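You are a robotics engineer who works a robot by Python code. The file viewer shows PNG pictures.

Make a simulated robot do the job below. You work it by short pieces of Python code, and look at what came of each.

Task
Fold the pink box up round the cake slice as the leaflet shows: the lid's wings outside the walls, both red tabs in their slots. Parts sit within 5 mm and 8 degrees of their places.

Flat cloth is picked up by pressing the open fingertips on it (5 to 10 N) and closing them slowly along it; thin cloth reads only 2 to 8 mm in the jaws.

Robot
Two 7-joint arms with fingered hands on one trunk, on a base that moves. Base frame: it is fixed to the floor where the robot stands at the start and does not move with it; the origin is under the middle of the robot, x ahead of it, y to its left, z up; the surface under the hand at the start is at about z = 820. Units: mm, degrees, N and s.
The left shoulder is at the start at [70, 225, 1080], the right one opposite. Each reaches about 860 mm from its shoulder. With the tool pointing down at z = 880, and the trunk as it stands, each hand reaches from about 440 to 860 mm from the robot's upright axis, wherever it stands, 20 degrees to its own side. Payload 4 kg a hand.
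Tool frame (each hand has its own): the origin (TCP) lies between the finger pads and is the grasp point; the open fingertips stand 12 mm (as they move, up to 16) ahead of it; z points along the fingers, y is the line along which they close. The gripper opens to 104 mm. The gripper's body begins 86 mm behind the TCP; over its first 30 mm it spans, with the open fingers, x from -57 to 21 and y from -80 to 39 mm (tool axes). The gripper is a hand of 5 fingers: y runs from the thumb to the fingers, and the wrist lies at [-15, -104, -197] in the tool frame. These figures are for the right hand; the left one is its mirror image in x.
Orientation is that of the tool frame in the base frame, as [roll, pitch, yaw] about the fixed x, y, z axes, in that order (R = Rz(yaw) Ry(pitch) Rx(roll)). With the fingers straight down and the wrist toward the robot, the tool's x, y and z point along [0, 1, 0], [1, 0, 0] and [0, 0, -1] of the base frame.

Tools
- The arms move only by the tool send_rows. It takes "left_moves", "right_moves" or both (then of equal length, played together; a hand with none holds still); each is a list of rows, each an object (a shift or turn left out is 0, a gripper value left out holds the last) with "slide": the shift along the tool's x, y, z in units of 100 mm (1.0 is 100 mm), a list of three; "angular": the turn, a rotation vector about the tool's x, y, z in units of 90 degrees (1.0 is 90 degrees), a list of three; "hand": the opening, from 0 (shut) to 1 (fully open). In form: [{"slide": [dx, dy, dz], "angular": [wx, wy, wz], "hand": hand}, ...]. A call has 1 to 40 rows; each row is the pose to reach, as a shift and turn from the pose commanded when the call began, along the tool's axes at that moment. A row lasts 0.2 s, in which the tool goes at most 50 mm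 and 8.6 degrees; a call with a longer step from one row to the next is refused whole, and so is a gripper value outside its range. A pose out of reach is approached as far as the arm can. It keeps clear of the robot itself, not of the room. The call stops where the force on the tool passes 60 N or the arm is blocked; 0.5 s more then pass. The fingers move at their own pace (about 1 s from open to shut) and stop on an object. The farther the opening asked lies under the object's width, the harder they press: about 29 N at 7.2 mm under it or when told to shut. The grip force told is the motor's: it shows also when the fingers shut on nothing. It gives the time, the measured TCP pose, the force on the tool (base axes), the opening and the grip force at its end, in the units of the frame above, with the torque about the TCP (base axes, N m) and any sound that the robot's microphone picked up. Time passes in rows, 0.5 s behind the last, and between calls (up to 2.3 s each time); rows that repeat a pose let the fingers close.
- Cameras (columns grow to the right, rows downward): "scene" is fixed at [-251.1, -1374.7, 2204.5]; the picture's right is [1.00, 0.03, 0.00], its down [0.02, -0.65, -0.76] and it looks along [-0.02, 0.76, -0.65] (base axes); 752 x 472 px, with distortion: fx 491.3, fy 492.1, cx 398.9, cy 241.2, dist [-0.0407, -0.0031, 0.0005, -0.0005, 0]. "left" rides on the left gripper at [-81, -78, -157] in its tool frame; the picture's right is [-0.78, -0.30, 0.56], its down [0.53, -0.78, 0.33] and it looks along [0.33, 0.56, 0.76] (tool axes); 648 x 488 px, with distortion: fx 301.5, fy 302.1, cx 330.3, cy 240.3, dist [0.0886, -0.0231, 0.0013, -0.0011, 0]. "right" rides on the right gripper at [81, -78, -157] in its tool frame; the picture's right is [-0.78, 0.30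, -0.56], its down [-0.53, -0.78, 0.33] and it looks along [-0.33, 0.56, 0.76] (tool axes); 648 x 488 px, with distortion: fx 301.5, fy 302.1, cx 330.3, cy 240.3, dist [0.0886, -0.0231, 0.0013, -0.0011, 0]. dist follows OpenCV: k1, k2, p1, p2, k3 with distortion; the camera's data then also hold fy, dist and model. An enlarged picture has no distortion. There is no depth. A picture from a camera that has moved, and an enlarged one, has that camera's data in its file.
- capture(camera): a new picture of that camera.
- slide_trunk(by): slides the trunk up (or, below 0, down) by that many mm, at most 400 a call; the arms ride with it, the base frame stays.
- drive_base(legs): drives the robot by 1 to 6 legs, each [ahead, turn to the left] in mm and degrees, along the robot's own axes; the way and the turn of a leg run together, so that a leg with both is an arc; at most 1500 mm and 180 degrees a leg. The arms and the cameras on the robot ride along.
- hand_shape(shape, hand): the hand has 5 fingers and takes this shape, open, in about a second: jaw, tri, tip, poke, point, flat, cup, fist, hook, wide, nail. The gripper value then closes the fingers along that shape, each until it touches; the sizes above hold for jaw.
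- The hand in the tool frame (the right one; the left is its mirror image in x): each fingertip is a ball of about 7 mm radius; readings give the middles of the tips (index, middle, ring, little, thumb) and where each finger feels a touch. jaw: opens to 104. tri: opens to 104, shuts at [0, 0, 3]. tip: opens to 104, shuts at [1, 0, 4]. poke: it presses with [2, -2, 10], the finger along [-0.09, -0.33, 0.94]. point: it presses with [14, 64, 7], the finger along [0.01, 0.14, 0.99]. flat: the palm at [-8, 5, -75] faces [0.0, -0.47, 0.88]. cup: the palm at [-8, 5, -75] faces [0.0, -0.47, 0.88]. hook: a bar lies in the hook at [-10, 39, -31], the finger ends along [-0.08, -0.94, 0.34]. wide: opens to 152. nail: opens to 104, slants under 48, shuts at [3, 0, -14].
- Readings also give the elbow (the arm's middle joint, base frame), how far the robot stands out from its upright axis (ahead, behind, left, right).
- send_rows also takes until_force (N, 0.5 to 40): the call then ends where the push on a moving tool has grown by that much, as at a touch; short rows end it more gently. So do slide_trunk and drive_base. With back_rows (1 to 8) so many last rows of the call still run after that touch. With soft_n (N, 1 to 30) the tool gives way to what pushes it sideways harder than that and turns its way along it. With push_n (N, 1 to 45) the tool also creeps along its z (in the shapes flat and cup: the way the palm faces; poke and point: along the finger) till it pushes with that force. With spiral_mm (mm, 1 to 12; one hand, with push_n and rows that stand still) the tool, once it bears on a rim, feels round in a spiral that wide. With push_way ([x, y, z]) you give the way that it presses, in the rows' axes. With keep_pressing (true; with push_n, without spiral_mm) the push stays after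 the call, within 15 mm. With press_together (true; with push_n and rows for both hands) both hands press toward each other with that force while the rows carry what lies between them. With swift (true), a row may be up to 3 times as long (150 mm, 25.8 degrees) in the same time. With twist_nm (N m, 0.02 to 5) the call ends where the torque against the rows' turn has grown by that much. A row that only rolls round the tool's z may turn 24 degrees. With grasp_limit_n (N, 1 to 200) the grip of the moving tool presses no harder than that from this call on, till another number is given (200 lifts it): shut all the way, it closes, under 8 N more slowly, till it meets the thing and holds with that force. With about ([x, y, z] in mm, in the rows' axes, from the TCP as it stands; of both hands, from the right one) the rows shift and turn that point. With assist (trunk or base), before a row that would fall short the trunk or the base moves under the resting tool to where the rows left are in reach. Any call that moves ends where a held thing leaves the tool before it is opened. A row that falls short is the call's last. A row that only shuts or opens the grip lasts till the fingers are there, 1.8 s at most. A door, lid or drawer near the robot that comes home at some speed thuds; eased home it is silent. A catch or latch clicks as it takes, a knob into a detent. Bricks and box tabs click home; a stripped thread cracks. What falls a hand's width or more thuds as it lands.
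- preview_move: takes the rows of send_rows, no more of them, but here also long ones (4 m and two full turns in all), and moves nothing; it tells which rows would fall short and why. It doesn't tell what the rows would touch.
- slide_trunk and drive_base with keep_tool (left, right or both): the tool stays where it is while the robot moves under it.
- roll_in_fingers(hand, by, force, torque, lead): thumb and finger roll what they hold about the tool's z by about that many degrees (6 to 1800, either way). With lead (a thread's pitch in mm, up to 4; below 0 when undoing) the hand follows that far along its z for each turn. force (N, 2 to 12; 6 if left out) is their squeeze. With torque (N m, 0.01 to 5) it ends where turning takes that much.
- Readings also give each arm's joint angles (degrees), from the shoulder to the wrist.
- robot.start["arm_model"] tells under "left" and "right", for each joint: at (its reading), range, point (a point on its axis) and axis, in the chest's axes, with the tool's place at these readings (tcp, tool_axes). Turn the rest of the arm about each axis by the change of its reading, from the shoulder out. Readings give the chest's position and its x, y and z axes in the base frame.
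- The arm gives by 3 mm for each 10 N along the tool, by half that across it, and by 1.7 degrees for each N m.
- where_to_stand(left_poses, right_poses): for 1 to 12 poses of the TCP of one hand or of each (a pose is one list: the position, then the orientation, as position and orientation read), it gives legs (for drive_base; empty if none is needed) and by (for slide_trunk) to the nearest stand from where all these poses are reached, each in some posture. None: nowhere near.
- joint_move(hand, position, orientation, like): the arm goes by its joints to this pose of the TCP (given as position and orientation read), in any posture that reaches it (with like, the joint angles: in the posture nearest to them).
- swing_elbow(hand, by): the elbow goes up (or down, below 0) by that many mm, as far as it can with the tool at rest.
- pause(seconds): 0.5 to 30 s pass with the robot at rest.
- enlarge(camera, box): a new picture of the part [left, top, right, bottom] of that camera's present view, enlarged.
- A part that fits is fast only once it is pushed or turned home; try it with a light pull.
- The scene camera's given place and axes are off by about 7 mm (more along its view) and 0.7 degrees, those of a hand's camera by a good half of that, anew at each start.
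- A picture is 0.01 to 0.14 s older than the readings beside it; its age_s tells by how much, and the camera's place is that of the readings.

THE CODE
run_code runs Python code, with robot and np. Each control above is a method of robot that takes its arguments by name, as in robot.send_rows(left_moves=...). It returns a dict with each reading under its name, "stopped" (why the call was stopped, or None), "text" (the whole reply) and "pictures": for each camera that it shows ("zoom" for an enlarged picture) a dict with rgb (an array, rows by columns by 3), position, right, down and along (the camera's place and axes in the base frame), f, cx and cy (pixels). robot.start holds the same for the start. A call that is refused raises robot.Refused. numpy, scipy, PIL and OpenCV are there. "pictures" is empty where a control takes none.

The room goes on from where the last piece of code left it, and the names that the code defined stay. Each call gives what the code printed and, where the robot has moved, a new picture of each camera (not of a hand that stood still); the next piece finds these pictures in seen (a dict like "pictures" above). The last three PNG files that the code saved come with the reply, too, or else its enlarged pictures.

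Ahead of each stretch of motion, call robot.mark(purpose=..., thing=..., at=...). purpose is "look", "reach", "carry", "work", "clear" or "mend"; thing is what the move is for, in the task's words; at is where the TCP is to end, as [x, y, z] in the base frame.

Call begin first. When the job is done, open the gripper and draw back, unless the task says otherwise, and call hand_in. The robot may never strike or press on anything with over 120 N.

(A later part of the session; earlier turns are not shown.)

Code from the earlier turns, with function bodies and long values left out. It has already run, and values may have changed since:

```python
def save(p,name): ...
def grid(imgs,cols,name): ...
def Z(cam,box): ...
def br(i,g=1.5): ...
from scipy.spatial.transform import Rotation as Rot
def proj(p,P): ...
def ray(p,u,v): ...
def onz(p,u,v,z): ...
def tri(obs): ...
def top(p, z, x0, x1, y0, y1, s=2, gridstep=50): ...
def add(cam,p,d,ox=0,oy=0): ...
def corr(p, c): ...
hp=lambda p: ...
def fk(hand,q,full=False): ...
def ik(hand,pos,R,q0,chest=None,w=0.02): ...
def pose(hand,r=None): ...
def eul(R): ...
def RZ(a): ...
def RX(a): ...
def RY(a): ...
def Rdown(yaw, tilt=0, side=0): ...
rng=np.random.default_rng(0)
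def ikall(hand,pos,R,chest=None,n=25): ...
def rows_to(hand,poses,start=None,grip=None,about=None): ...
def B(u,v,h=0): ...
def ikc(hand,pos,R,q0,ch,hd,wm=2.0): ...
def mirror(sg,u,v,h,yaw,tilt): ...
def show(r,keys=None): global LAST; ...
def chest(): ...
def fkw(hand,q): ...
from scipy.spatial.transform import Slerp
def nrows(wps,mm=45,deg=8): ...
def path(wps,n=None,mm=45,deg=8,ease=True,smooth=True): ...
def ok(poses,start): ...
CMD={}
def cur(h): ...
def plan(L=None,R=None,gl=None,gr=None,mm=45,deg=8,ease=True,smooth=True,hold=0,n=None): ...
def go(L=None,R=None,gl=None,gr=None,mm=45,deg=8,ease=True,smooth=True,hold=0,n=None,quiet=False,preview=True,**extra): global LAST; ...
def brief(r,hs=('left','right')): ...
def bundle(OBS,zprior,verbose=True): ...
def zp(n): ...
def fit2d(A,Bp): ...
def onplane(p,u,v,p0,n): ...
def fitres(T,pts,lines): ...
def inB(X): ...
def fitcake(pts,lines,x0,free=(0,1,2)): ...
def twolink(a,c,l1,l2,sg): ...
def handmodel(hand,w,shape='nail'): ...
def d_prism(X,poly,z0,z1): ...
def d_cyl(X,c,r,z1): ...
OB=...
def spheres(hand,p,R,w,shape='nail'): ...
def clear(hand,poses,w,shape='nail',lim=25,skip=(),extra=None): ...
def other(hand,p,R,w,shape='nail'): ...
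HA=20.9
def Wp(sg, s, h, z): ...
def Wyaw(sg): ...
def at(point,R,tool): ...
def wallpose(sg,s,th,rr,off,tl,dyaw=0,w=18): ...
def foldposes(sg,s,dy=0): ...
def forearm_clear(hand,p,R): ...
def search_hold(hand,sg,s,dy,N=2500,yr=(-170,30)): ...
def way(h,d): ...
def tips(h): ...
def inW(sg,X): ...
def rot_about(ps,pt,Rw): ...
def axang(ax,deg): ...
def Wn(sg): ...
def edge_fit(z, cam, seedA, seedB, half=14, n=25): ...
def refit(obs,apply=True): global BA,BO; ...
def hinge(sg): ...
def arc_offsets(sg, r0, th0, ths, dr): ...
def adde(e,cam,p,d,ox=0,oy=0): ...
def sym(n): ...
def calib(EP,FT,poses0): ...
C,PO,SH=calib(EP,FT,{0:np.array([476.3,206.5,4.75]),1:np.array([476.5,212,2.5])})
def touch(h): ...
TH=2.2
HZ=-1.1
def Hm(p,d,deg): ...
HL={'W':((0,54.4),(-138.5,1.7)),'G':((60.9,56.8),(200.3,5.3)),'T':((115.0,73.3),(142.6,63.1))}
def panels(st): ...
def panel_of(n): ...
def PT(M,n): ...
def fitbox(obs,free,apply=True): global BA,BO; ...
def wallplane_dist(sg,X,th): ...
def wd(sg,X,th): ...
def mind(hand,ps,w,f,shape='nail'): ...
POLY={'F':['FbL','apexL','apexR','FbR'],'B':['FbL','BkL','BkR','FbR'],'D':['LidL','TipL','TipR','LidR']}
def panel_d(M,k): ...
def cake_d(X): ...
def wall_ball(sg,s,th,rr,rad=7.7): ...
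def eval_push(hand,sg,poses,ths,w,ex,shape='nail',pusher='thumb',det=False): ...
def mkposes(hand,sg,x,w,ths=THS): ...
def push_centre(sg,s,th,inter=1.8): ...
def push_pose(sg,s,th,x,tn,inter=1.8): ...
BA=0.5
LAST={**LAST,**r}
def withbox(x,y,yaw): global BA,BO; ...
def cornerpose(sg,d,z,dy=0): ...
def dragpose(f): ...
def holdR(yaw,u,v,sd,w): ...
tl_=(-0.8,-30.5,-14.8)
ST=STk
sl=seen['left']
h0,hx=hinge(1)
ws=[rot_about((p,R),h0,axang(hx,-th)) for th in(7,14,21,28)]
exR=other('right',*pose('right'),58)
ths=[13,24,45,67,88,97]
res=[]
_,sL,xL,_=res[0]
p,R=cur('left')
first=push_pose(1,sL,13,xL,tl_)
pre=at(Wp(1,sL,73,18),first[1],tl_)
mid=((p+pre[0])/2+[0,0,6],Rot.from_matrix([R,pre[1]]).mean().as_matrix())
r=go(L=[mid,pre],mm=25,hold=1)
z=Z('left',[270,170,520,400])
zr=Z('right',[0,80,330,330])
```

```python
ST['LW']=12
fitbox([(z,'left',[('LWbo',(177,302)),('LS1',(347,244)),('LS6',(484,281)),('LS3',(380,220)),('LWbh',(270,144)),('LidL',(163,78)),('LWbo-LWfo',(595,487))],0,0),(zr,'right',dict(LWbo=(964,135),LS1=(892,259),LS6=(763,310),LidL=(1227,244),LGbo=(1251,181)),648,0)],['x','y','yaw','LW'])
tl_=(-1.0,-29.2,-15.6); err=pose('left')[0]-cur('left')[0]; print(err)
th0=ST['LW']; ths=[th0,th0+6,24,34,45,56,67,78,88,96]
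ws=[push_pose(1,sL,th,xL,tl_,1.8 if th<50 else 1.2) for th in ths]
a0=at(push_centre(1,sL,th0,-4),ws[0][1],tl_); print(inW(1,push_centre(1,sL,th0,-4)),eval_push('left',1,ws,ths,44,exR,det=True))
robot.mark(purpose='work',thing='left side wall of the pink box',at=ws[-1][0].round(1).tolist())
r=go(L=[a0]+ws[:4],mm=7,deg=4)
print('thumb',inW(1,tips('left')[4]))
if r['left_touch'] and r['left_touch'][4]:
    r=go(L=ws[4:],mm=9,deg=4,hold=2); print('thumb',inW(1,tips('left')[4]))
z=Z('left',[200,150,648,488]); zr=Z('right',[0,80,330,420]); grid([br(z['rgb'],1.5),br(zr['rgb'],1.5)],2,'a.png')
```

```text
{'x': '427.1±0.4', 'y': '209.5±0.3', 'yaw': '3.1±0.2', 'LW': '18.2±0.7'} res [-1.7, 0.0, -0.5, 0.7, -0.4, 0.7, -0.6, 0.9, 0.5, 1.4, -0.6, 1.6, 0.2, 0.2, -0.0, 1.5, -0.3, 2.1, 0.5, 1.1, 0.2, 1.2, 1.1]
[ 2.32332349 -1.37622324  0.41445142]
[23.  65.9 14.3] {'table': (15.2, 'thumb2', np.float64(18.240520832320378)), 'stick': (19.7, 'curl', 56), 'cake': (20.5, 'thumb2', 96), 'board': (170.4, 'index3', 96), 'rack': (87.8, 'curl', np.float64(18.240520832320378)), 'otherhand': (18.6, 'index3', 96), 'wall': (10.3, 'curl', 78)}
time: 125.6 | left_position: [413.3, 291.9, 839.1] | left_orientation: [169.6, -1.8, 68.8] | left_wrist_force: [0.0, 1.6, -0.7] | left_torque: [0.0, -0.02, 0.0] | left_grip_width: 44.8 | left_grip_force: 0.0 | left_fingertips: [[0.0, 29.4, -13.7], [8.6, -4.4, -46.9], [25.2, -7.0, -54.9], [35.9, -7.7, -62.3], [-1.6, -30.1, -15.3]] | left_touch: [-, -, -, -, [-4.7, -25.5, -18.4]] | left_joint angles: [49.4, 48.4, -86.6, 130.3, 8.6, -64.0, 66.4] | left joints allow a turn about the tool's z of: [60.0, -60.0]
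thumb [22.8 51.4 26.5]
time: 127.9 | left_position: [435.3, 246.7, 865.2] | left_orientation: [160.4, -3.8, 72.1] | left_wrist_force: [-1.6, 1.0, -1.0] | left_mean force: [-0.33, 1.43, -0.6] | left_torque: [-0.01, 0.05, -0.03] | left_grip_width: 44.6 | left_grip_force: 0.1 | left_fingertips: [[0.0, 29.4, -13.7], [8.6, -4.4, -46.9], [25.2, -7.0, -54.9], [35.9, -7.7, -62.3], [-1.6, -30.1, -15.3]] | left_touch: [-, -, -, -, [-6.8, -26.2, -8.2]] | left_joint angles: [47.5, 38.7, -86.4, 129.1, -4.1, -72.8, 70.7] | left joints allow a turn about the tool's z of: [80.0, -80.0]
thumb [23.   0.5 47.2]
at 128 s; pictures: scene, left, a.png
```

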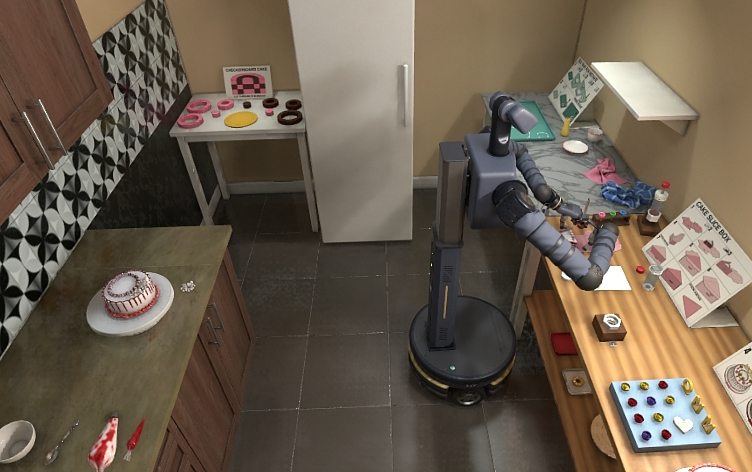

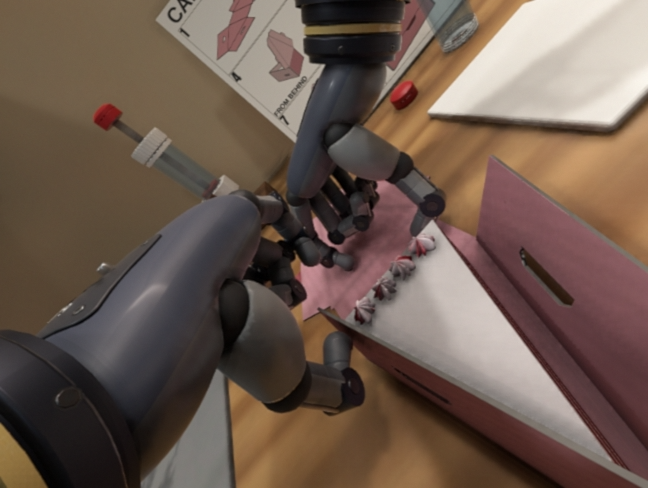

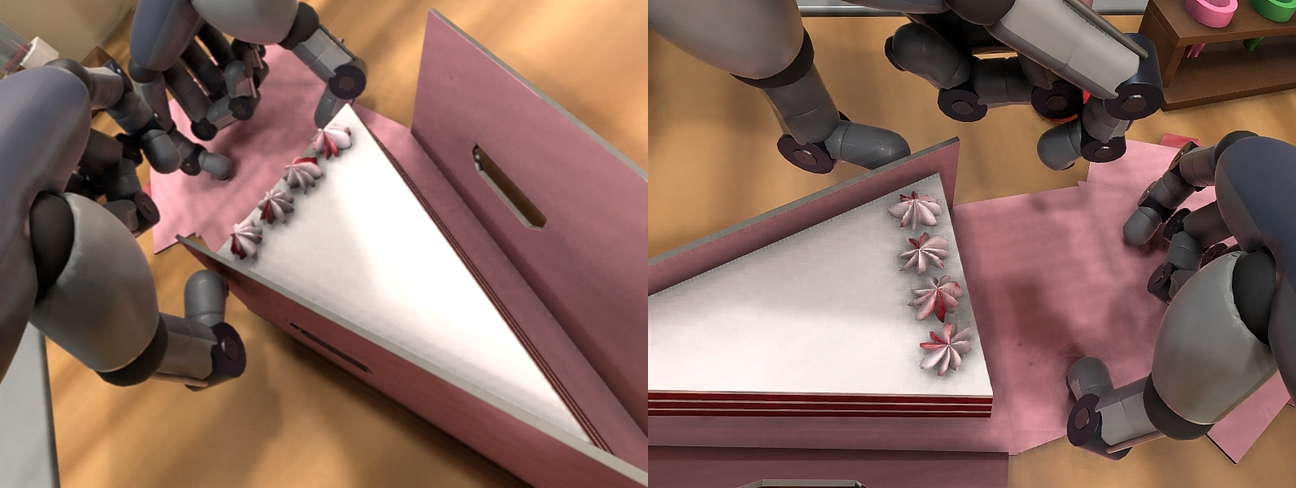

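```python
ST['LW']=100
fitbox([(z,'left',[('RWbo',(429,12)),('RWbh',(411,131)),('RS1',(476,145)),('RS6',(547,224)),('LWbo',(186,238)),('LWbo_',(177,236))],0,0),
 (zr,'right',[('LWbo',(959,143)),('LWbo-LWfo',(650,266)),('LidL',(1076,181)),('RWbh',(1008,453)),('RGbo',(1234,463)),('LGbo',(1094,139))][:5],648,0)],['x','y','yaw','LW','RW'])
qa=corr(zr,C['right']); print('cake',inB(onz(qa,992-648,394,864.5)),inB(onz(qa,938-648,172,864.5)),inB(onz(qa,2,391,864.5)))
```

```text
{'x': '426.2±0.3', 'y': '209.7±0.3', 'yaw': '3.8±0.2', 'LW': '102.0±0.7', 'RW': '56.8±0.6'} res [0.2, 0.5, -1.2, 2.3, -0.5, 0.4, 0.3, 0.0, -3.3, 0.5, -1.1, 3.1, 0.2, 2.4, -0.1, 0.8, 0.1, 1.5, 0.6, 0.5, 5.2]
cake [ -4.6 -37.6  42.3] [-4.8 42.6 42.3] [-81.3 -11.5  42.3]
at 128 s; pictures: none, as the robot has not moved
```

```python
withbox(428,209.5,3.5); ST.update(x=428,y=209.5,yaw=3.5)
CMD.pop('right',None); pR,RR=pose('right')
w1=push_pose(1,sL,56,xL,tl_,-4)
Lw=[push_pose(1,sL,80,xL,tl_,0),w1,(w1[0]+[-14,14,22],w1[1]),([380,325,935],Rdown(-45,-8,10))]
Rw=[(pR+[2,-2,20],RR),(pR+[60,-12,55],Rdown(52,0,8)),([610,185,900],Rdown(49,2,0))]
kw,Pp=plan(Lw,Rw,mm=30); M=panels({**ST,'LW':58,'RW':58})
print(clear('left',Pp['left'],44,lim=40,extra={'w':panel_d(M,'LW')}),clear('right',Pp['right'],55,lim=40),min(clear('right',[b],58,lim=500,extra=other('left',*a,44))['otherhand'][0] for a,b in zip(Pp['left'],Pp['right'])))
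robot.mark(purpose='clear',thing='left side wall of the pink box',at=[380,325,935])
r=go(Lw,Rw,gr=51,mm=30,quiet=True)
robot.mark(purpose='reach',thing='point of the pink box',at=B(-128,0,20).round(1).tolist())
r=robot.drive_base(legs=[[-80,0]]); LAST={**LAST,**{k:v for k,v in r.items() if k not in('pictures','text')}}; CMD.clear(); brief(r); print(r['robot x, y, heading'])
```

```text
{'stick': (27.5, 'curl', 1), 'cake': (23.3, 'thumbtip', 0), 'w': (-6.7, 'thumb', 0), 'table': (37.4, 'thumb2', 1)} {'table': (10.9, 'thumbtip', 0), 'cake': (32.5, 'thumbtip', 0)} 36.9
time: 132.5 | left_position: [347.6, 258.3, 862.4] | left_orientation: [163.3, -3.6, 71.4] | left_wrist_force: [-0.1, 0.2, -0.3] | left_torque: [0.02, 0.01, 0.0] | left_grip_width: 44.6 | left_grip_force: 0.0 | left_fingertips: [[0.0, 29.4, -13.7], [8.6, -4.4, -46.9], [25.2, -7.0, -54.9], [35.9, -7.7, -62.3], [-1.6, -30.1, -15.3]] | left_joint angles: [48.6, 42.5, -86.6, 130.6, -0.2, -70.9, 70.0] | right_position: [401.8, 194.7, 837.6] | right_orientation: [-179.9, -20.4, 144.4] | right_wrist_force: [0.9, 0.6, 0.2] | right_torque: [0.0, -0.01, 0.01] | right_grip_width: 50.4 | right_grip_force: 0.1 | right_fingertips: [[0.2, 31.5, -12.8], [-8.9, -4.2, -46.9], [-25.1, -6.9, -54.4], [-36.1, -7.8, -62.0], [0.9, -33.0, -12.6]] | right_joint angles: [53.6, 34.9, -72.9, 96.9, 74.4, -49.0, 10.5]
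[-82.0, 163.0, 5.5]
at 132 s; pictures: scene, right, left
```

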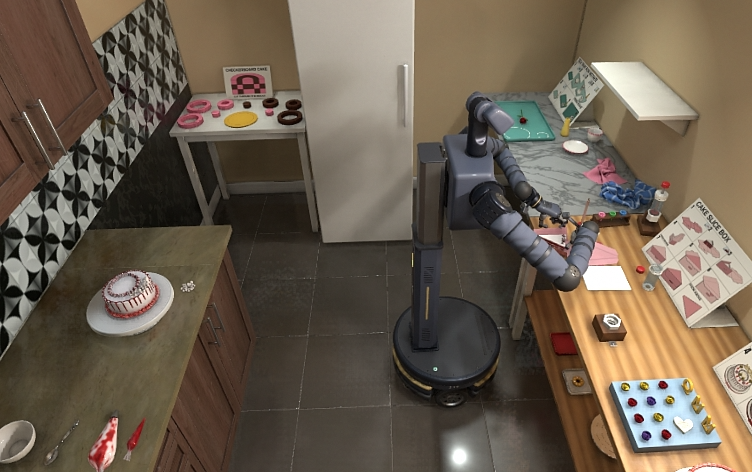

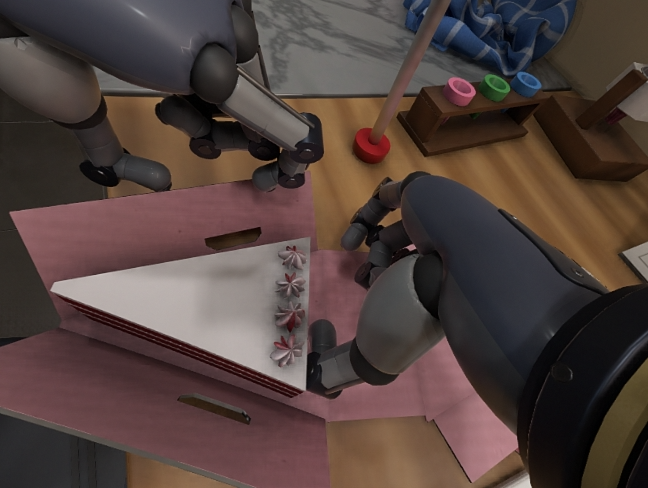

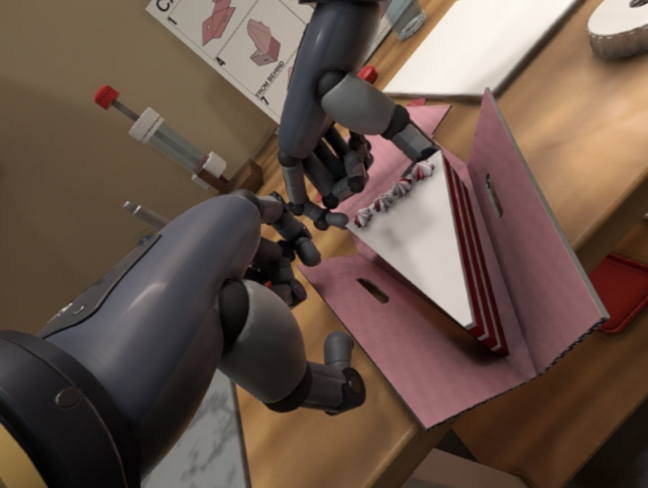

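```python
from PIL import Image
pics={}
for c in ['scene','left','right']:
    r=robot.capture(camera=c)
    pics[c]=r['pictures'][c]
    Image.fromarray(pics[c]['rgb']).save(f'cap_{c}.png')
print(r['text'])
```

```text
taken
at 132 s; pictures: cap_scene.png, cap_left.png, cap_right.png
```

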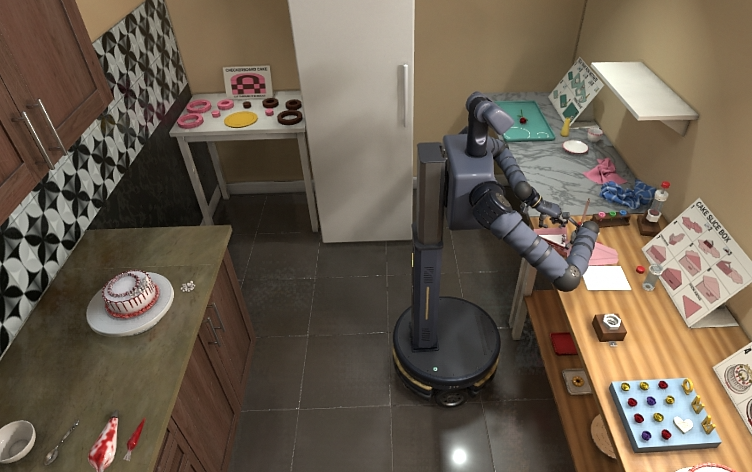

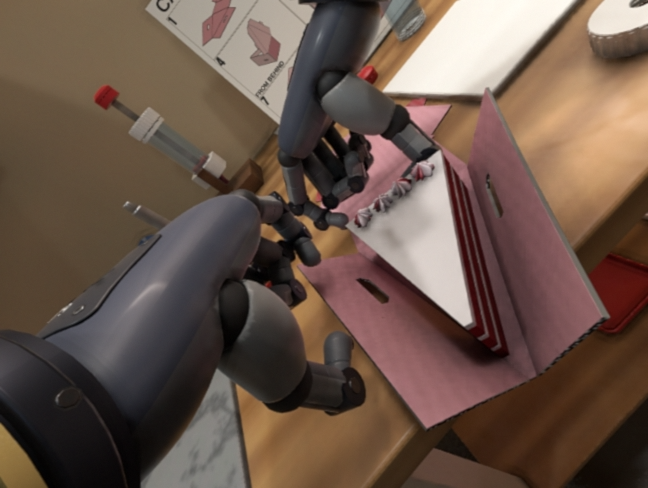

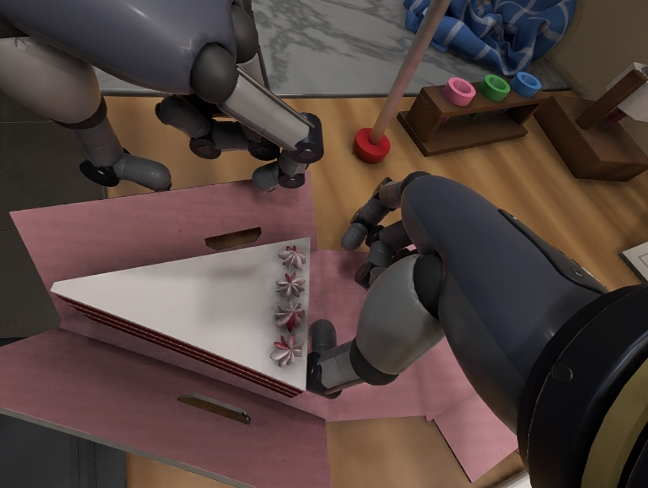

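```python
zl=Z('left',(290,70,630,440)); zr=Z('right',(0,130,360,488)); zs=Z('scene',(510,190,650,300))
print(zl['rgb'].shape,zr['rgb'].shape,zs['rgb'].shape)
Image.fromarray(zl['rgb']).save('a.png');Image.fromarray(zr['rgb']).save('b.png');Image.fromarray(zs['rgb']).save('c.png')
```

```text
(488, 648, 3) (488, 648, 3) (472, 752, 3)
at 132 s; pictures: a.png, b.png, c.png
```

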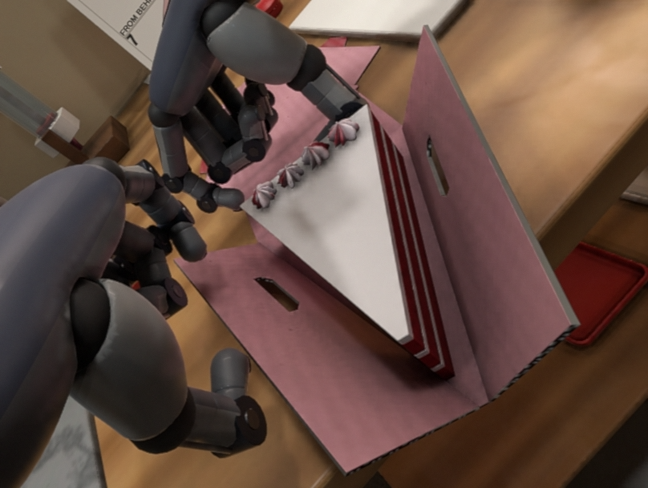

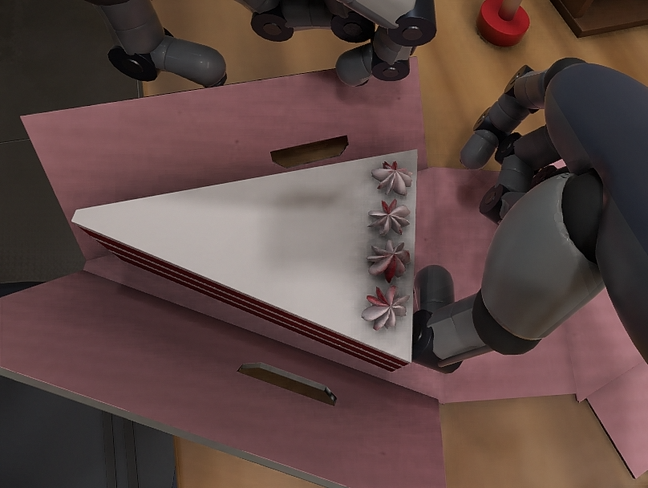

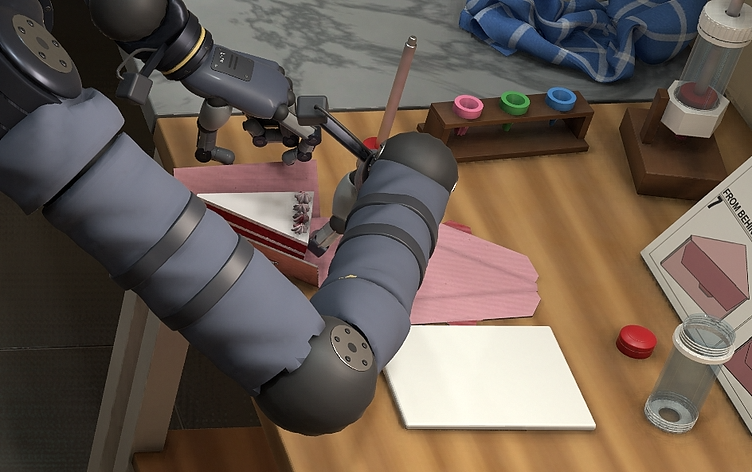

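```python
ST.update(LW=57,RW=57,x=385,y=205)
fitbox([(zl,'left',{'LWbo':(176,260),'LWfo':(345,473),'RWbo':(424,28),'RWfo':(573,325),'RWbh':(402,124),'RGbo':(380,46)},0,0),
        (zr,'right',{'LWfo':(21,115),'LWbo':(416,57),'RWbh':(440,400),'BkR':(577,394),'RGbo':(637,477)},0,0)],['x','y','yaw','LW','RW','pitch','dz'])
ql=corr(zl,C['left']); qr=corr(zr,C['right'])
pts=[(ql,'TL',(402,345)),(ql,'TR',(412,335)),(ql,'BL',(241,207)),(ql,'BR',(368,104)),(ql,'tr',(454,375)),(ql,'tl',(445,380)),(qr,'TL',(76,209)),(qr,'TR',(72,222)),(qr,'BL',(417,150)),(qr,'BR',(411,362))]
xc=fitcake(pts,[],np.array([335,205,822,0,0,3]),free=(0,1))
print('cake in box',inB(xc[:3]), 'yaw',xc[5]-BA)
for h in('left','right'): print(h,[inB(t) for t in tips(h)])
# table edge
print(onz(qr,143,95,820),onz(qr,178,470,820),onz(qr,133,40,820),onz(ql,640,135,820),onz(ql,545,240,820))
```

```text
{'x': '398.6±0.2', 'y': '178.0±0.2', 'yaw': '-13.8±0.1', 'LW': '47.0±0.6', 'RW': '56.4±0.5', 'pitch': '-0.1±0.2', 'dz': '0.2±0.3'} res [-1.4, 0.8, -0.4, -0.3, 1.0, -0.2, -0.8, -0.1, -0.8, 3.3, -1.6, 0.8, -0.3, 1.1, -0.1, 0.0, -0.7, 0.4, 0.7, 0.6, -0.1, 1.1]
[ 3.4433e+02  1.9104e+02  8.2141e+02 -5.2000e-01 -1.1000e+00 -1.7220e+01
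  1.0000e+00  9.8000e-01] [-1.6 -0.5 -1.2  0.8 -0.7 -0.3 -1.2  0.4  0.5  0.5  0.2  0.4  0.3  1.4
 -0.3  0.9 -0.2  0.3 -0.6  1. ]
cake in box [-55.8  -0.3  -0.8] yaw -3.3777570486008113
left [array([-44.7,  62.4,  61.7]), array([-85.9,  73.1,  84.3]), array([-89.3,  89.5,  92.3]), array([-91.3, 100. ,  99.8]), array([-102. ,   66.5,   46.1])]
right [array([14.7, 44.7, 27.4]), array([20.5,  4. , 56.3]), array([36.1, -5.1, 57.7]), array([ 47.7, -10.7,  60.9]), array([ -9.8, -15. ,  27.6])]
[282.49631548 292.05226138 820.        ] [293.4999081  134.56787741 820.        ] [277.91607754 327.60809093 820.        ] [290.99772116  99.3091574  820.        ] [288.37057622 149.77337823 820.        ]
at 132 s; pictures: none, as the robot has not moved
```

```python
print(HL,HZ,TH,HA,POLY)
qs=corr(zs,C['scene'])
for uv in [(549,326),(594,428),(406,427)]: print(onz(qs,*uv,828).round(1))
for uv in [(538,281),(540,291),(536,317),(470,230)]: print(onz(qs,*uv,822.2).round(1))
M=panels(ST)
for n in ['TipL','TipR','RGbo','RT2','RT3','RGfo','RGch','LGch','apexL']: print(n,PT(M,n).round(1))
print({k:v for k,v in LAST.items() if k not in ('pictures',)})
```

```text
{'W': ((0, 54.4), (-138.5, 1.7)), 'G': ((60.9, 56.8), (200.3, 5.3)), 'T': ((115.0, 73.3), (142.6, 63.1))} -1.1 2.2 20.9 {'F': ['FbL', 'apexL', 'apexR', 'FbR'], 'B': ['FbL', 'BkL', 'BkR', 'FbR'], 'D': ['LidL', 'TipL', 'TipR', 'LidR'], 'LW': ['LWbh', 'LWbo', 'LWfo', 'LWfh'], 'LG': ['LGbh', 'LGbo', 'LGfo', 'LGch', 'LGfh'], 'LT': ['LT1', 'LT2', 'LT3', 'LT4'], 'RW': ['RWbh', 'RWbo', 'RWfo', 'RWfh'], 'RG': ['RGbh', 'RGbo', 'RGfo', 'RGch', 'RGfh'], 'RT': ['RT1', 'RT2', 'RT3', 'RT4']}
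[584.4  67.7 828. ]
[583.3 -62.8 828. ]
[417.3 -64.5 828. ]
[597.  136.2 822.2]
[594.5 122.1 822.2]
[579.6  85.8 822.2]
[553.1 209.9 822.2]
TipL [594.3 135.2 822.6]
TipR [591.8 125.  822.6]
RGbo [456.2  75.8 822.5]
RT2 [498.7  70.4 822.5]
RT3 [518.3  72.8 822.6]
RGfo [576.2  89.5 822.6]
RGch [591.6 113.  822.6]
LGch [599.7 145.9 822.6]
apexL [264.6 212.8 822.3]
{'stopped': None, 'text': 'time: 86.1\nleft_position: [563.4, 213.4, 831.7]\nleft_orientation: [-180.0, 11.4, 100.4]\nleft_wrist_force: [-1.3, 0.1, 14.7]\nleft_mean force: [-0.92, 0.81, 14.78]\nleft_still pressing with: 15\nleft_torque: [0.07, 0.01, -0.1]\nleft_grip_width: 88.1\nleft_grip_force: 0.7\nleft_shape: nail\nleft_fingertips: [[-0.2, 48.9, 3.8], [9.1, -4.0, -47.8], [24.5, -7.5, -56.7], [36.1, -8.4, -63.0], [0.1, -52.7, 3.7]]\nleft_touch: [[5.8, 53.6, 9.9], -, -, -, [6.2, -58.3, 9.1]]\nleft_joint angles: [58.5, 20.7, -80.8, 93.9, 25.7, -72.0, 85.7]\nleft_elbow: [308.9, 522.5, 1035.2]\nright_position: [496.1, 170.3, 876.8]\nright_orientation: [147.1, 4.1, 97.3]\nright_wrist_force: [0.4, -1.4, -0.9]\nright_mean force: [-0.47, -0.61, -0.08]\nright_torque: [-0.01, -0.02, 0.03]\nright_grip_width: 44.2\nright_grip_force: 0.1\nright_shape: nail\nright_fingertips: [[1.2, 30.2, -14.0], [-9.2, -3.2, -47.1], [-25.4, -7.0, -56.0], [-37.4, -7.7, -62.0], [0.6, -30.9, -14.6]]\nright_touch: [-, -, -, -, [6.2, -24.8, -8.1]]\nright_joint angles: [28.0, 26.1, -69.4, 119.9, -30.9, -81.9, 68.7]\nright_elbow: [251.6, -161.0, 932.3]\ntrunk travel left (down, up): [-693.0, 247.0]\nrobot x, y, heading: [-2.2, 169.6, 5.8]\nstands out: [624.0, 270.0, 389.0, 423.0]\nchest position: [-3.2, 168.2, 1199.2]\nchest axes: [[0.9954, 0.0956, 0.0017], [-0.0956, 0.9954, 0.0], [-0.0017, -0.0001, 1.0]]', 'time': 132.5, 'left_position': [347.6, 258.3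, 862.4], 'left_orientation': [163.3, -3.6, 71.4], 'left_wrist_force': [-0.1, 0.2, -0.3], 'left_torque': [0.02, 0.01, 0.0], 'left_grip_width': 44.6, 'left_grip_force': 0.0, 'left_shape': 'nail', 'left_fingertips': [[0.0, 29.4, -13.7], [8.6, -4.4, -46.9], [25.2, -7.0, -54.9], [35.9, -7.7, -62.3], [-1.6, -30.1, -15.3]], 'left_joint angles': [48.6, 42.5, -86.6, 130.6, -0.2, -70.9, 70.0], 'left_elbow': [143.5, 617.3, 1030.1], 'right_position': [401.8, 194.7, 837.6], 'right_orientation': [-179.9, -20.4, 144.4], 'right_wrist_force': [0.9, 0.6, 0.2], 'right_torque': [0.0, -0.01, 0.01], 'right_grip_width': 50.4, 'right_grip_force': 0.1, 'right_shape': 'nail', 'right_fingertips': [[0.2, 31.5, -12.8], [-8.9, -4.2, -46.9], [-25.1, -6.9, -54.4], [-36.1, -7.8, -62.0], [0.9, -33.0, -12.6]], 'right_joint angles': [53.6, 34.9, -72.9, 96.9, 74.4, -49.0, 10.5], 'right_elbow': [256.3, -205.5, 1035.9], 'trunk travel left (down, up)': [-694.0, 246.0], 'robot x, y, heading': [-82.0, 163.0, 5.5], 'stands out': [565.0, 270.0, 498.0, 472.0], 'chest position': [-82.4, 161.3, 1197.7], 'chest axes': [[0.9954, 0.0956, 0.001], [-0.0956, 0.9954, 0.0], [-0.001, -0.0001, 1.0]], 'arm_model': {'left': {'at': [61.1, 68.31, -13.7, 111.34, 75.22, -107.77, 26.15], 'range': [[-66.0, 170.0], [-23.0, 147.0], [-147.0, 147.0], [2.0, 144.0], [-164.0, 164.0], [-115.0, 115.0], [-172.0, 172.0]], 'point': [[69.8, 154.9, 0.1], [69.8, 224.9, 0.1], [101.8, 316.9, -17.6], [189.8, 529.8, -43.9], [250.2, 504.8, 33.4], [355.3, 416.3, 193.2], [388.4, 416.3, 149.3]], 'axis': [[0.0, -1.0, -0.0001], [0.4832, -0.0001, 0.8755], [-0.3235, -0.9292, 0.1784], [0.676, -0.3589, -0.6436], [-0.499, 0.4198, -0.7582], [-0.3519, -0.8976, -0.2654], [-0.6019, -0.0002, 0.7986]], 'slides': [False, False, False, False, False, False, False], 'tcp':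 [459.8, 401.3, -4.0], 'tool_axes': [[-0.0001, 1.0, 0.0001], [1.0, 0.0001, 0.0001], [0.0001, 0.0001, -1.0]]}, 'right': {'at': [100.39, 27.39, -65.38, 91.89, -113.54, 101.42, -123.01], 'range': [[-66.0, 170.0], [-23.0, 147.0], [-147.0, 147.0], [2.0, 144.0], [-164.0, 164.0], [-115.0, 115.0], [-172.0, 172.0]], 'point': [[69.8, -155.1, 0.1], [69.8, -225.1, 0.0], [156.3, -270.7, 15.9], [364.7, -360.8, 62.6], [412.9, -288.0, 113.7], [477.7, -114.7, 214.8], [510.8, -114.7, 170.9]], 'axis': [[0.0, -1.0, -0.0001], [0.1805, 0.0001, -0.9836], [0.8733, -0.4601, 0.1602], [-0.3526, -0.3699, 0.8596], [0.3073, 0.8219, 0.4797], [-0.6696, 0.5449, -0.5047], [0.602, 0.0001, -0.7985]], 'slides': [False, False, False, False, False, False, False], 'tcp': [582.1, -99.7, 17.6], 'tool_axes': [[0.0, 1.0, 0.0001], [1.0, 0.0, 0.0002], [0.0002, 0.0001, -1.0]]}}, "left joints allow a turn about the tool's z of": [70.0, -80.0], "right joints allow a turn about the tool's z of": [170.0, -160.0], 'left_mean force': [-0.33, 1.43, -0.6], 'right_mean force': [-0.58, -2.68, 11.74], 'right_touch': [[-5.4, 33.7, 1.4], None, None, None, [-3.2, -35.3, 2.3]], 'left_still pressing with': 7, 'left_touch': [None, None, None, None, [-6.8, -26.2, -8.2]], 'stopped in row 6 (right hand)': 'the held thing left the tool; the commanded pose is now the measured one', 'stopped in row 2 (right hand)': 'the held thing left the tool; the commanded pose is now the measured one', 'right_still pressing with': 12, 'stopped in row 3 (right hand)': 'the held thing left the tool; the commanded pose is now the measured one'}
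at 132 s; pictures: none, as the robot has not moved
```

```python
CAKE=dict(u=-55.8,v=-0.3,a=-3.4)
def cake_d(X):
    def P(x,y):
        w=RZ(CAKE['a'])@np.array([x,y,0]); return B(CAKE['u']+w[0],CAKE['v']+w[1])[:2]
    return np.minimum(d_prism(X,[P(-70.4,-2),P(38,-40.8),P(38,40.8),P(-70.4,2)],820,864.5),d_prism(X,[P(21,-33),P(37,-33),P(37,33),P(21,33)],820,875))
OB['cake']=cake_d
OB['table']=lambda X:np.hypot(np.maximum(288-X[:,0],0),np.maximum(X[:,2]-820,0))-np.where((X[:,0]>288)&(X[:,2]<820),np.minimum(X[:,0]-288,820-X[:,2]),0)
def boxobs(st=None,keys=('LW','RW','B','D','LG','RG','LT','RT')):
    M=panels(st or ST); return {k:panel_d(M,k) for k in keys}
ch,hd=chest()
for side in(45,60,75,90):
  for tilt in (-15,0,15):
    R=Rdown(BA-90,tilt,side); p=B(-135,0,15)
    q,e,el=ikc('left',p,R,np.array(LAST['left_joint angles']),ch,hd)
    print(side,tilt,q.round(),round(e,1),el.round(), (p+R@[15,-104,-197]).round())
```

```text
45 -15 [ 15.  50. -61. 127.  51. -22. -64.] 0.0 [ 11. 639. 983.] [176. 376. 955.]
45 0 [ 22.  46. -67. 132.  28. -40. -47.] 0.0 [ 41. 626. 977.] [167. 342. 987.]
45 15 [ 22.  38. -67. 135.  19. -62. -50.] 0.0 [ 56. 589. 948.] [ 157.  301. 1009.]
60 -15 [  9.  50. -63. 125.   3.  -6. -33.] 0.0 [-15. 638. 978.] [140. 375. 918.]
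60 0 [  7.  47. -61. 131.  11. -26. -52.] 0.0 [-16. 622. 962.] [134. 350. 949.]
60 15 [ 14.  43. -68. 134.   2. -45. -53.] 0.0 [ 13. 608. 952.] [126. 319. 972.]
75 -15 [  18.   51.  -83.  119. -104.  -24.   63.] 0.0 [ 15. 641. 986.] [115. 369. 874.]
75 0 [  3.  48. -64. 125. -46. -12. -11.] 0.0 [-34. 624. 963.] [111. 356. 903.]
75 15 [  4.  45. -65. 129. -18. -26. -50.] 0.0 [-29. 615. 954.] [107. 336. 927.]
90 -15 [  22.   46.  -93.  110. -116.  -43.   64.] 0.0 [ 34. 624. 973.] [101. 359. 825.]
90 0 [  17.   48.  -86.  116. -107.  -30.   43.] 0.0 [ 14. 631. 975.] [101. 358. 852.]
90 15 [  6.  47. -71. 121. -79. -16.   0.] 0.0 [-27. 623. 962.] [ 99. 351. 879.]
at 132 s; pictures: none, as the robot has not moved
```

```python
def ikpath(hand,poses,q=None):
    ch,hd=chest(); q=np.array(LAST[hand+'_joint angles']) if q is None else q; out=[]
    for p,R in poses:
        q,e,el=ikc(hand,p,R,q,ch,hd,wm=0.5); out.append((q.round().astype(int).tolist(),round(e,1)))
    return out
def RF(side=70,tilt=0,dy=0): return Rdown(BA-90+dy,tilt,side)
pl,Rl=cur('left'); pr,Rr=cur('right')
U=lambda: RZ(BA)@np.array([1,0,0.]); V=lambda: RZ(BA)@np.array([0,1,0.])
sl=Slerp([0,1],Rot.from_matrix([Rl,RF()]))
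Lw=[(pl+[-3,6,24],Rl),(B(-150,55,80),sl(0.45).as_matrix()),(B(-192,6,42),RF())]
Rw=[(pr+U()*8+[0,0,20],Rr),(pr+U()*30+V()*-4+[0,0,48],Rr)]
kw,Pp=plan(Lw,Rw)
print(len(Pp['left']))
print(clear('left',Pp['left'],44,extra=boxobs()))
print(clear('right',Pp['right'],50,extra=boxobs()))
print(min(min(v[0] for v in clear('left',[a],44,lim=99,skip=list(OB),extra=other('right',*b,50)).values()) if clear('left',[a],44,lim=99,skip=list(OB),extra=other('right',*b,50)) else 99 for a,b in zip(Pp['left'],Pp['right'])))
for a in Pp['left'][:8]: print(inB(a[0]),clear('left',[a],44,extra=boxobs(keys=('LW',))))
print(ikpath('left',Pp['left'][::3]))
print(robot.preview_move(**kw)['text'])
```

```text
17
{}
{'table': (10.3, 'thumbtip', 0), 'cake': (-1.7, 'thumbtip', 0), 'LW': (12.2, 'indextip', 0), 'B': (8.1, 'indextip', 0)}
48.1
[-73.1  70.9  64.2] {}
[-78.4  70.3  68.1] {}
[-86.1  69.1  71.5] {}
[-96.4  67.2  74.4] {}
[-108.9   64.5   76.8] {}
[-122.8   61.4   78.6] {}
[-136.8   58.2   79.6] {}
[-148.6   55.4   80. ] {}
[([34, 41, -66, 134, 3, -74, 54], np.float64(0.0)), ([24, 43, -62, 140, -5, -69, 39], np.float64(0.0)), ([-14, 30, -34, 143, -4, -49, -10], np.float64(11.3)), ([-35, 15, -16, 143, 33, -37, -78], np.float64(12.5)), ([-23, 46, -39, 143, -5, -22, -40], np.float64(0.0)), ([-6, 55, -60, 139, -33, -18, -20], np.float64(0.0))]
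left hand would fall short: row 7, 8, 9, 10, 11 (row 7: joint 4 at its end (1 is at the shoulder); short by 11.0 mm and 5.0 degrees; another posture of the arm reaches the last pose; with assist the robot looks for a place from which the rows are in reach)
left fingertips at the last pose, as now bent (base frame): [[193.0, 204.0, 868.0], [174.0, 242.0, 888.0], [173.0, 246.0, 906.0], [171.0, 247.0, 919.0], [207.0, 261.0, 868.0]]
right fingertips at the last pose, as now bent (base frame): [[453.0, 207.0, 897.0], [449.0, 166.0, 926.0], [462.0, 153.0, 928.0], [471.0, 145.0, 931.0], [415.0, 154.0, 898.0]]
at 132 s; pictures: scene
```

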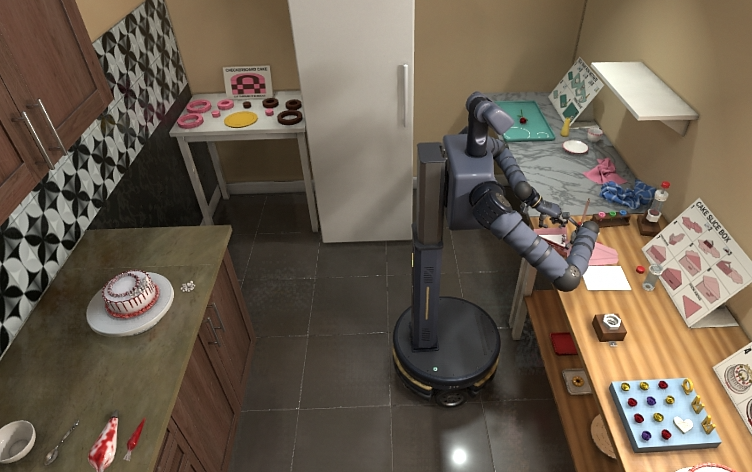

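```python
def chk(r):
    if r['stopped']: raise RuntimeError('stopped: '+str(r['stopped']))
    return r
def upd(r):
    global LAST
    LAST={**{k:v for k,v in LAST.items() if not(k.endswith('touch') or k.startswith('stopped in') or 'still pressing' in k)},**{k:v for k,v in r.items() if k not in('pictures','text')}}
    return r
pl,Rl=cur('left'); pr,Rr=cur('right')
tgt=pr+U()*26+V()*-3+[0,0,6]
robot.mark(purpose='mend',thing='pink box and cake slice: lift the hands clear',at=(tgt+[0,0,60]).round().tolist())
r=upd(go(L=[(pl+[-2,5,6],Rl)],R=[(tgt,Rr)],n=3)); chk(r)
r=upd(robot.slide_trunk(by=60)); CMD.clear(); brief(r); chk(r)
```

```text
time: 134.1 | left_position: [345.1, 262.1, 867.9] | left_orientation: [163.3, -3.6, 71.4] | left_wrist_force: [0.3, 0.1, 0.0] | left_torque: [-0.03, -0.01, -0.01] | left_grip_width: 44.6 | left_grip_force: 0.0 | left_fingertips: [[0.0, 29.4, -13.7], [8.6, -4.4, -46.9], [25.2, -7.0, -54.9], [35.9, -7.7, -62.3], [-1.6, -30.1, -15.3]] | left_joint angles: [48.8, 43.5, -86.2, 132.1, 0.5, -71.4, 69.6] | right_position: [428.6, 184.8, 842.3] | right_orientation: [-179.9, -20.4, 144.4] | right_wrist_force: [0.0, -0.3, -0.2] | right_torque: [0.02, 0.02, -0.02] | right_grip_width: 50.4 | right_grip_force: 0.1 | right_fingertips: [[0.2, 31.5, -12.8], [-8.9, -4.2, -46.9], [-25.1, -6.9, -54.4], [-36.1, -7.8, -62.0], [0.9, -33.0, -12.6]] | right_joint angles: [55.0, 34.4, -71.5, 92.5, 78.9, -50.2, 5.2] | left joints allow a turn about the tool's z of: [70.0, -80.0] | right joints allow a turn about the tool's z of: [190.0, -110.0]
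time: 135.4 | left_position: [344.6, 261.6, 928.1] | left_orientation: [163.3, -3.6, 71.4] | left_wrist_force: [-0.7, 0.2, -1.0] | left_torque: [-0.01, -0.01, -0.01] | left_grip_width: 44.6 | left_grip_force: 0.0 | left_fingertips: [[0.0, 29.4, -13.7], [8.6, -4.4, -46.9], [25.2, -7.0, -54.9], [35.9, -7.7, -62.3], [-1.6, -30.1, -15.3]] | left_joint angles: [48.9, 43.5, -86.4, 132.1, 0.3, -71.3, 69.8] | right_position: [428.0, 185.7, 902.4] | right_orientation: [-179.9, -20.4, 144.4] | right_wrist_force: [1.0, -0.3, -0.5] | right_torque: [-0.02, -0.02, 0.03] | right_grip_width: 50.4 | right_grip_force: 0.1 | right_fingertips: [[0.2, 31.5, -12.8], [-8.9, -4.2, -46.9], [-25.1, -6.9, -54.4], [-36.1, -7.8, -62.0], [0.9, -33.0, -12.6]] | right_joint angles: [55.0, 34.4, -71.7, 92.4, 78.9, -50.0, 5.2]
at 135 s; pictures: scene, right, left
```

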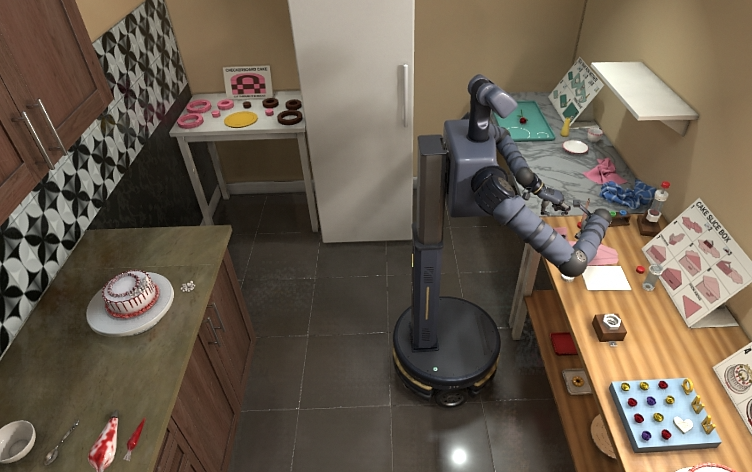

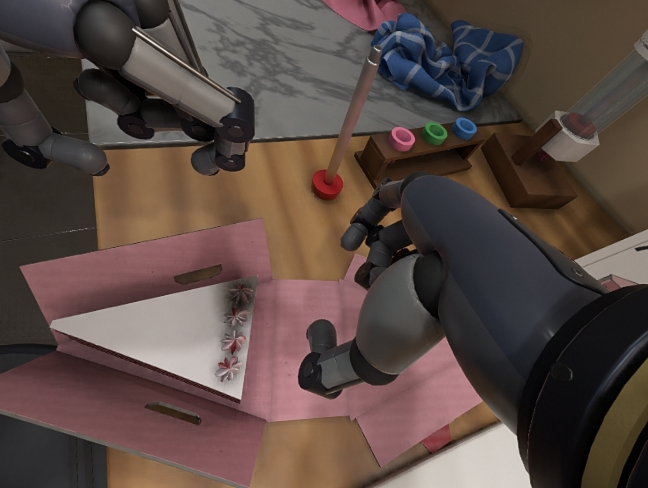

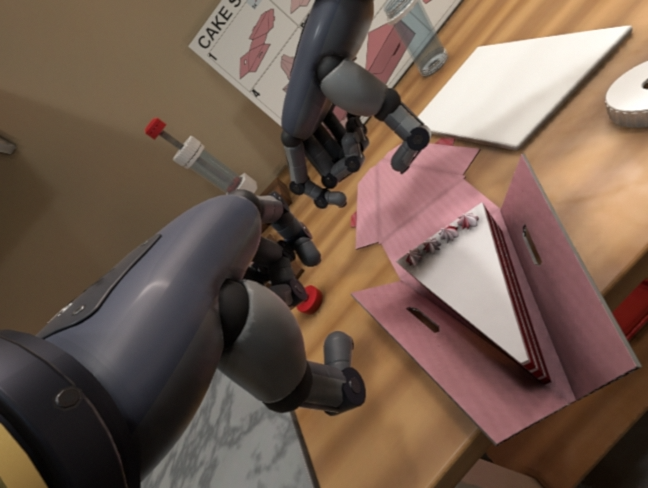

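```python
zl=Z('left',(340,130,648,450)); zr=Z('right',(0,200,400,488))
Image.fromarray(zl['rgb']).resize((1296,976),Image.BICUBIC).save('a.png');Image.fromarray(zr['rgb']).resize((1296,976),Image.BICUBIC).save('b.png')
```

```text
at 135 s; pictures: a.png, b.png
```

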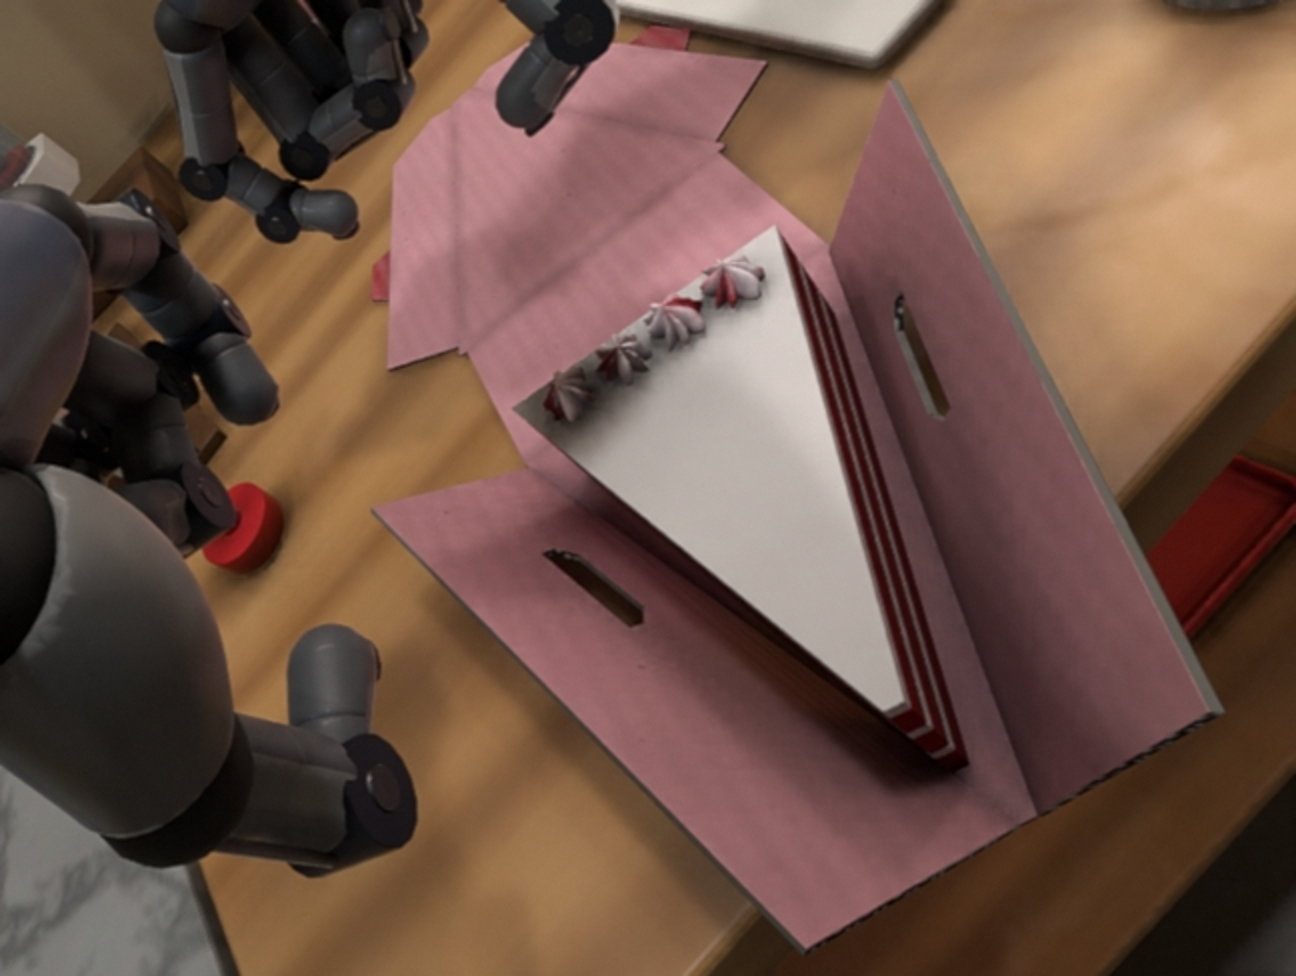

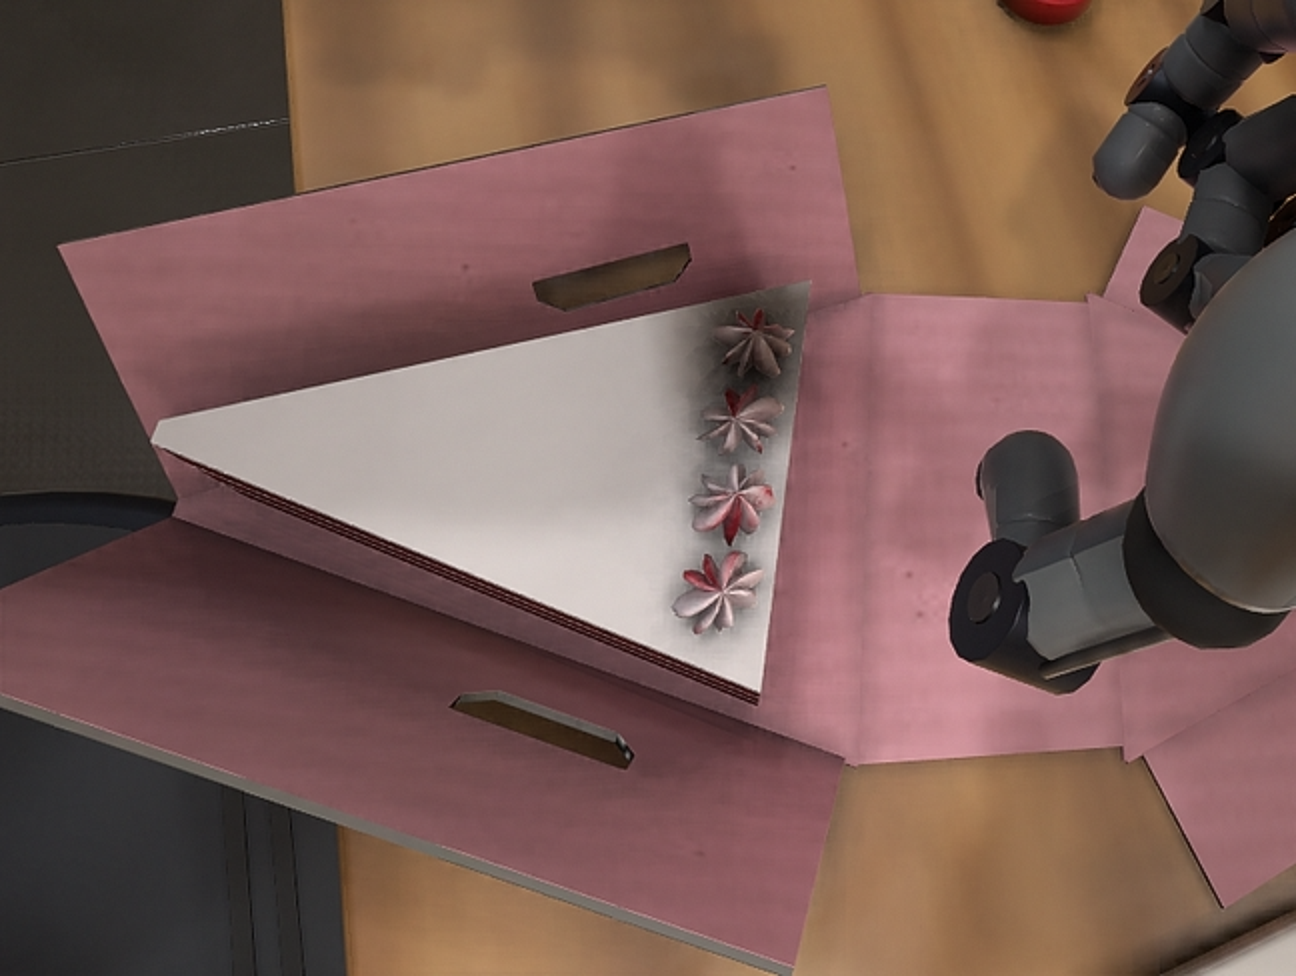

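```python
def h2(d): return {k:((v[0]+.5)/2-.5,(v[1]+.5)/2-.5) for k,v in d.items()}
dl=h2({'LWbo':(373,509),'LWfo':(805,948),'RWbo':(892,80),'RWfo':(1210,712),'RWbh':(829,247),'RGbo':(767,61),'LGbo':(388,368),'LidR':(724,147),'LidL':(462,353),'apexR':(1037,815)})
dr=h2({'LWfo':(58,246),'LWbo':(826,88),'FbR':(856,764),'FbL':(872,293),'LidR':(1127,761),'LidL':(1086,294),'RGbo':(1225,906),'LGbo':(1143,207),'apexR':(173,517)})
fitbox([(zl,'left',dl,0,0),(zr,'right',dr,0,0)],['x','y','yaw','LW','RW','dz'])
ql=corr(zl,C['left']); qr=corr(zr,C['right'])
cl=h2({'TL':(890,717),'TR':(909,706),'BL':(513,408),'BR':(776,226),'tr':(969,763),'tl':(950,772)}); cr=h2({'TL':(159,422),'TR':(151,441),'BL':(811,281),'BR':(762,690),'br':(759,706)})
xc=fitcake([(ql,k,v) for k,v in cl.items()]+[(qr,k,v) for k,v in cr.items()],[],np.array([344,191,822,0,0,-17]),free=(0,1))
print('cake in box',inB(xc[:3]), 'yaw',xc[5]-BA)
```

```text
{'x': '398.6±0.2', 'y': '176.6±0.3', 'yaw': '-13.8±0.1', 'LW': '47.4±0.5', 'RW': '55.7±0.5', 'dz': '0.4±0.4'} res [-1.5, 0.7, -1.8, 0.1, 0.5, 1.4, -0.3, 0.3, -1.9, 2.2, -2.6, 0.9, -1.9, 0.8, -2.1, -0.3, -2.7, 1.0, -2.3, 0.3, -0.3, 3.0, 0.1, 1.6, -0.7, 3.4, -1.0, 1.0, 0.4, 2.3, 1.1, 1.1, 0.6, 3.1, 0.7, 1.1, -1.4, 2.6]
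[ 3.4427e+02  1.9003e+02  8.2181e+02 -7.3000e-01 -1.1800e+00 -1.6770e+01
  1.0000e+00  9.7000e-01] [-2.6  0.6 -2.2  0.8 -1.5  0.9 -3.3  0.9 -0.9  0.9 -0.8  0.8 -0.4  2.8
 -0.8  3.4 -0.8  2.  -0.7  1.5  0.2  1.6]
cake in box [-55.9   0.1  -0.4] yaw -2.977169155169623
at 135 s; pictures: none, as the robot has not moved
```

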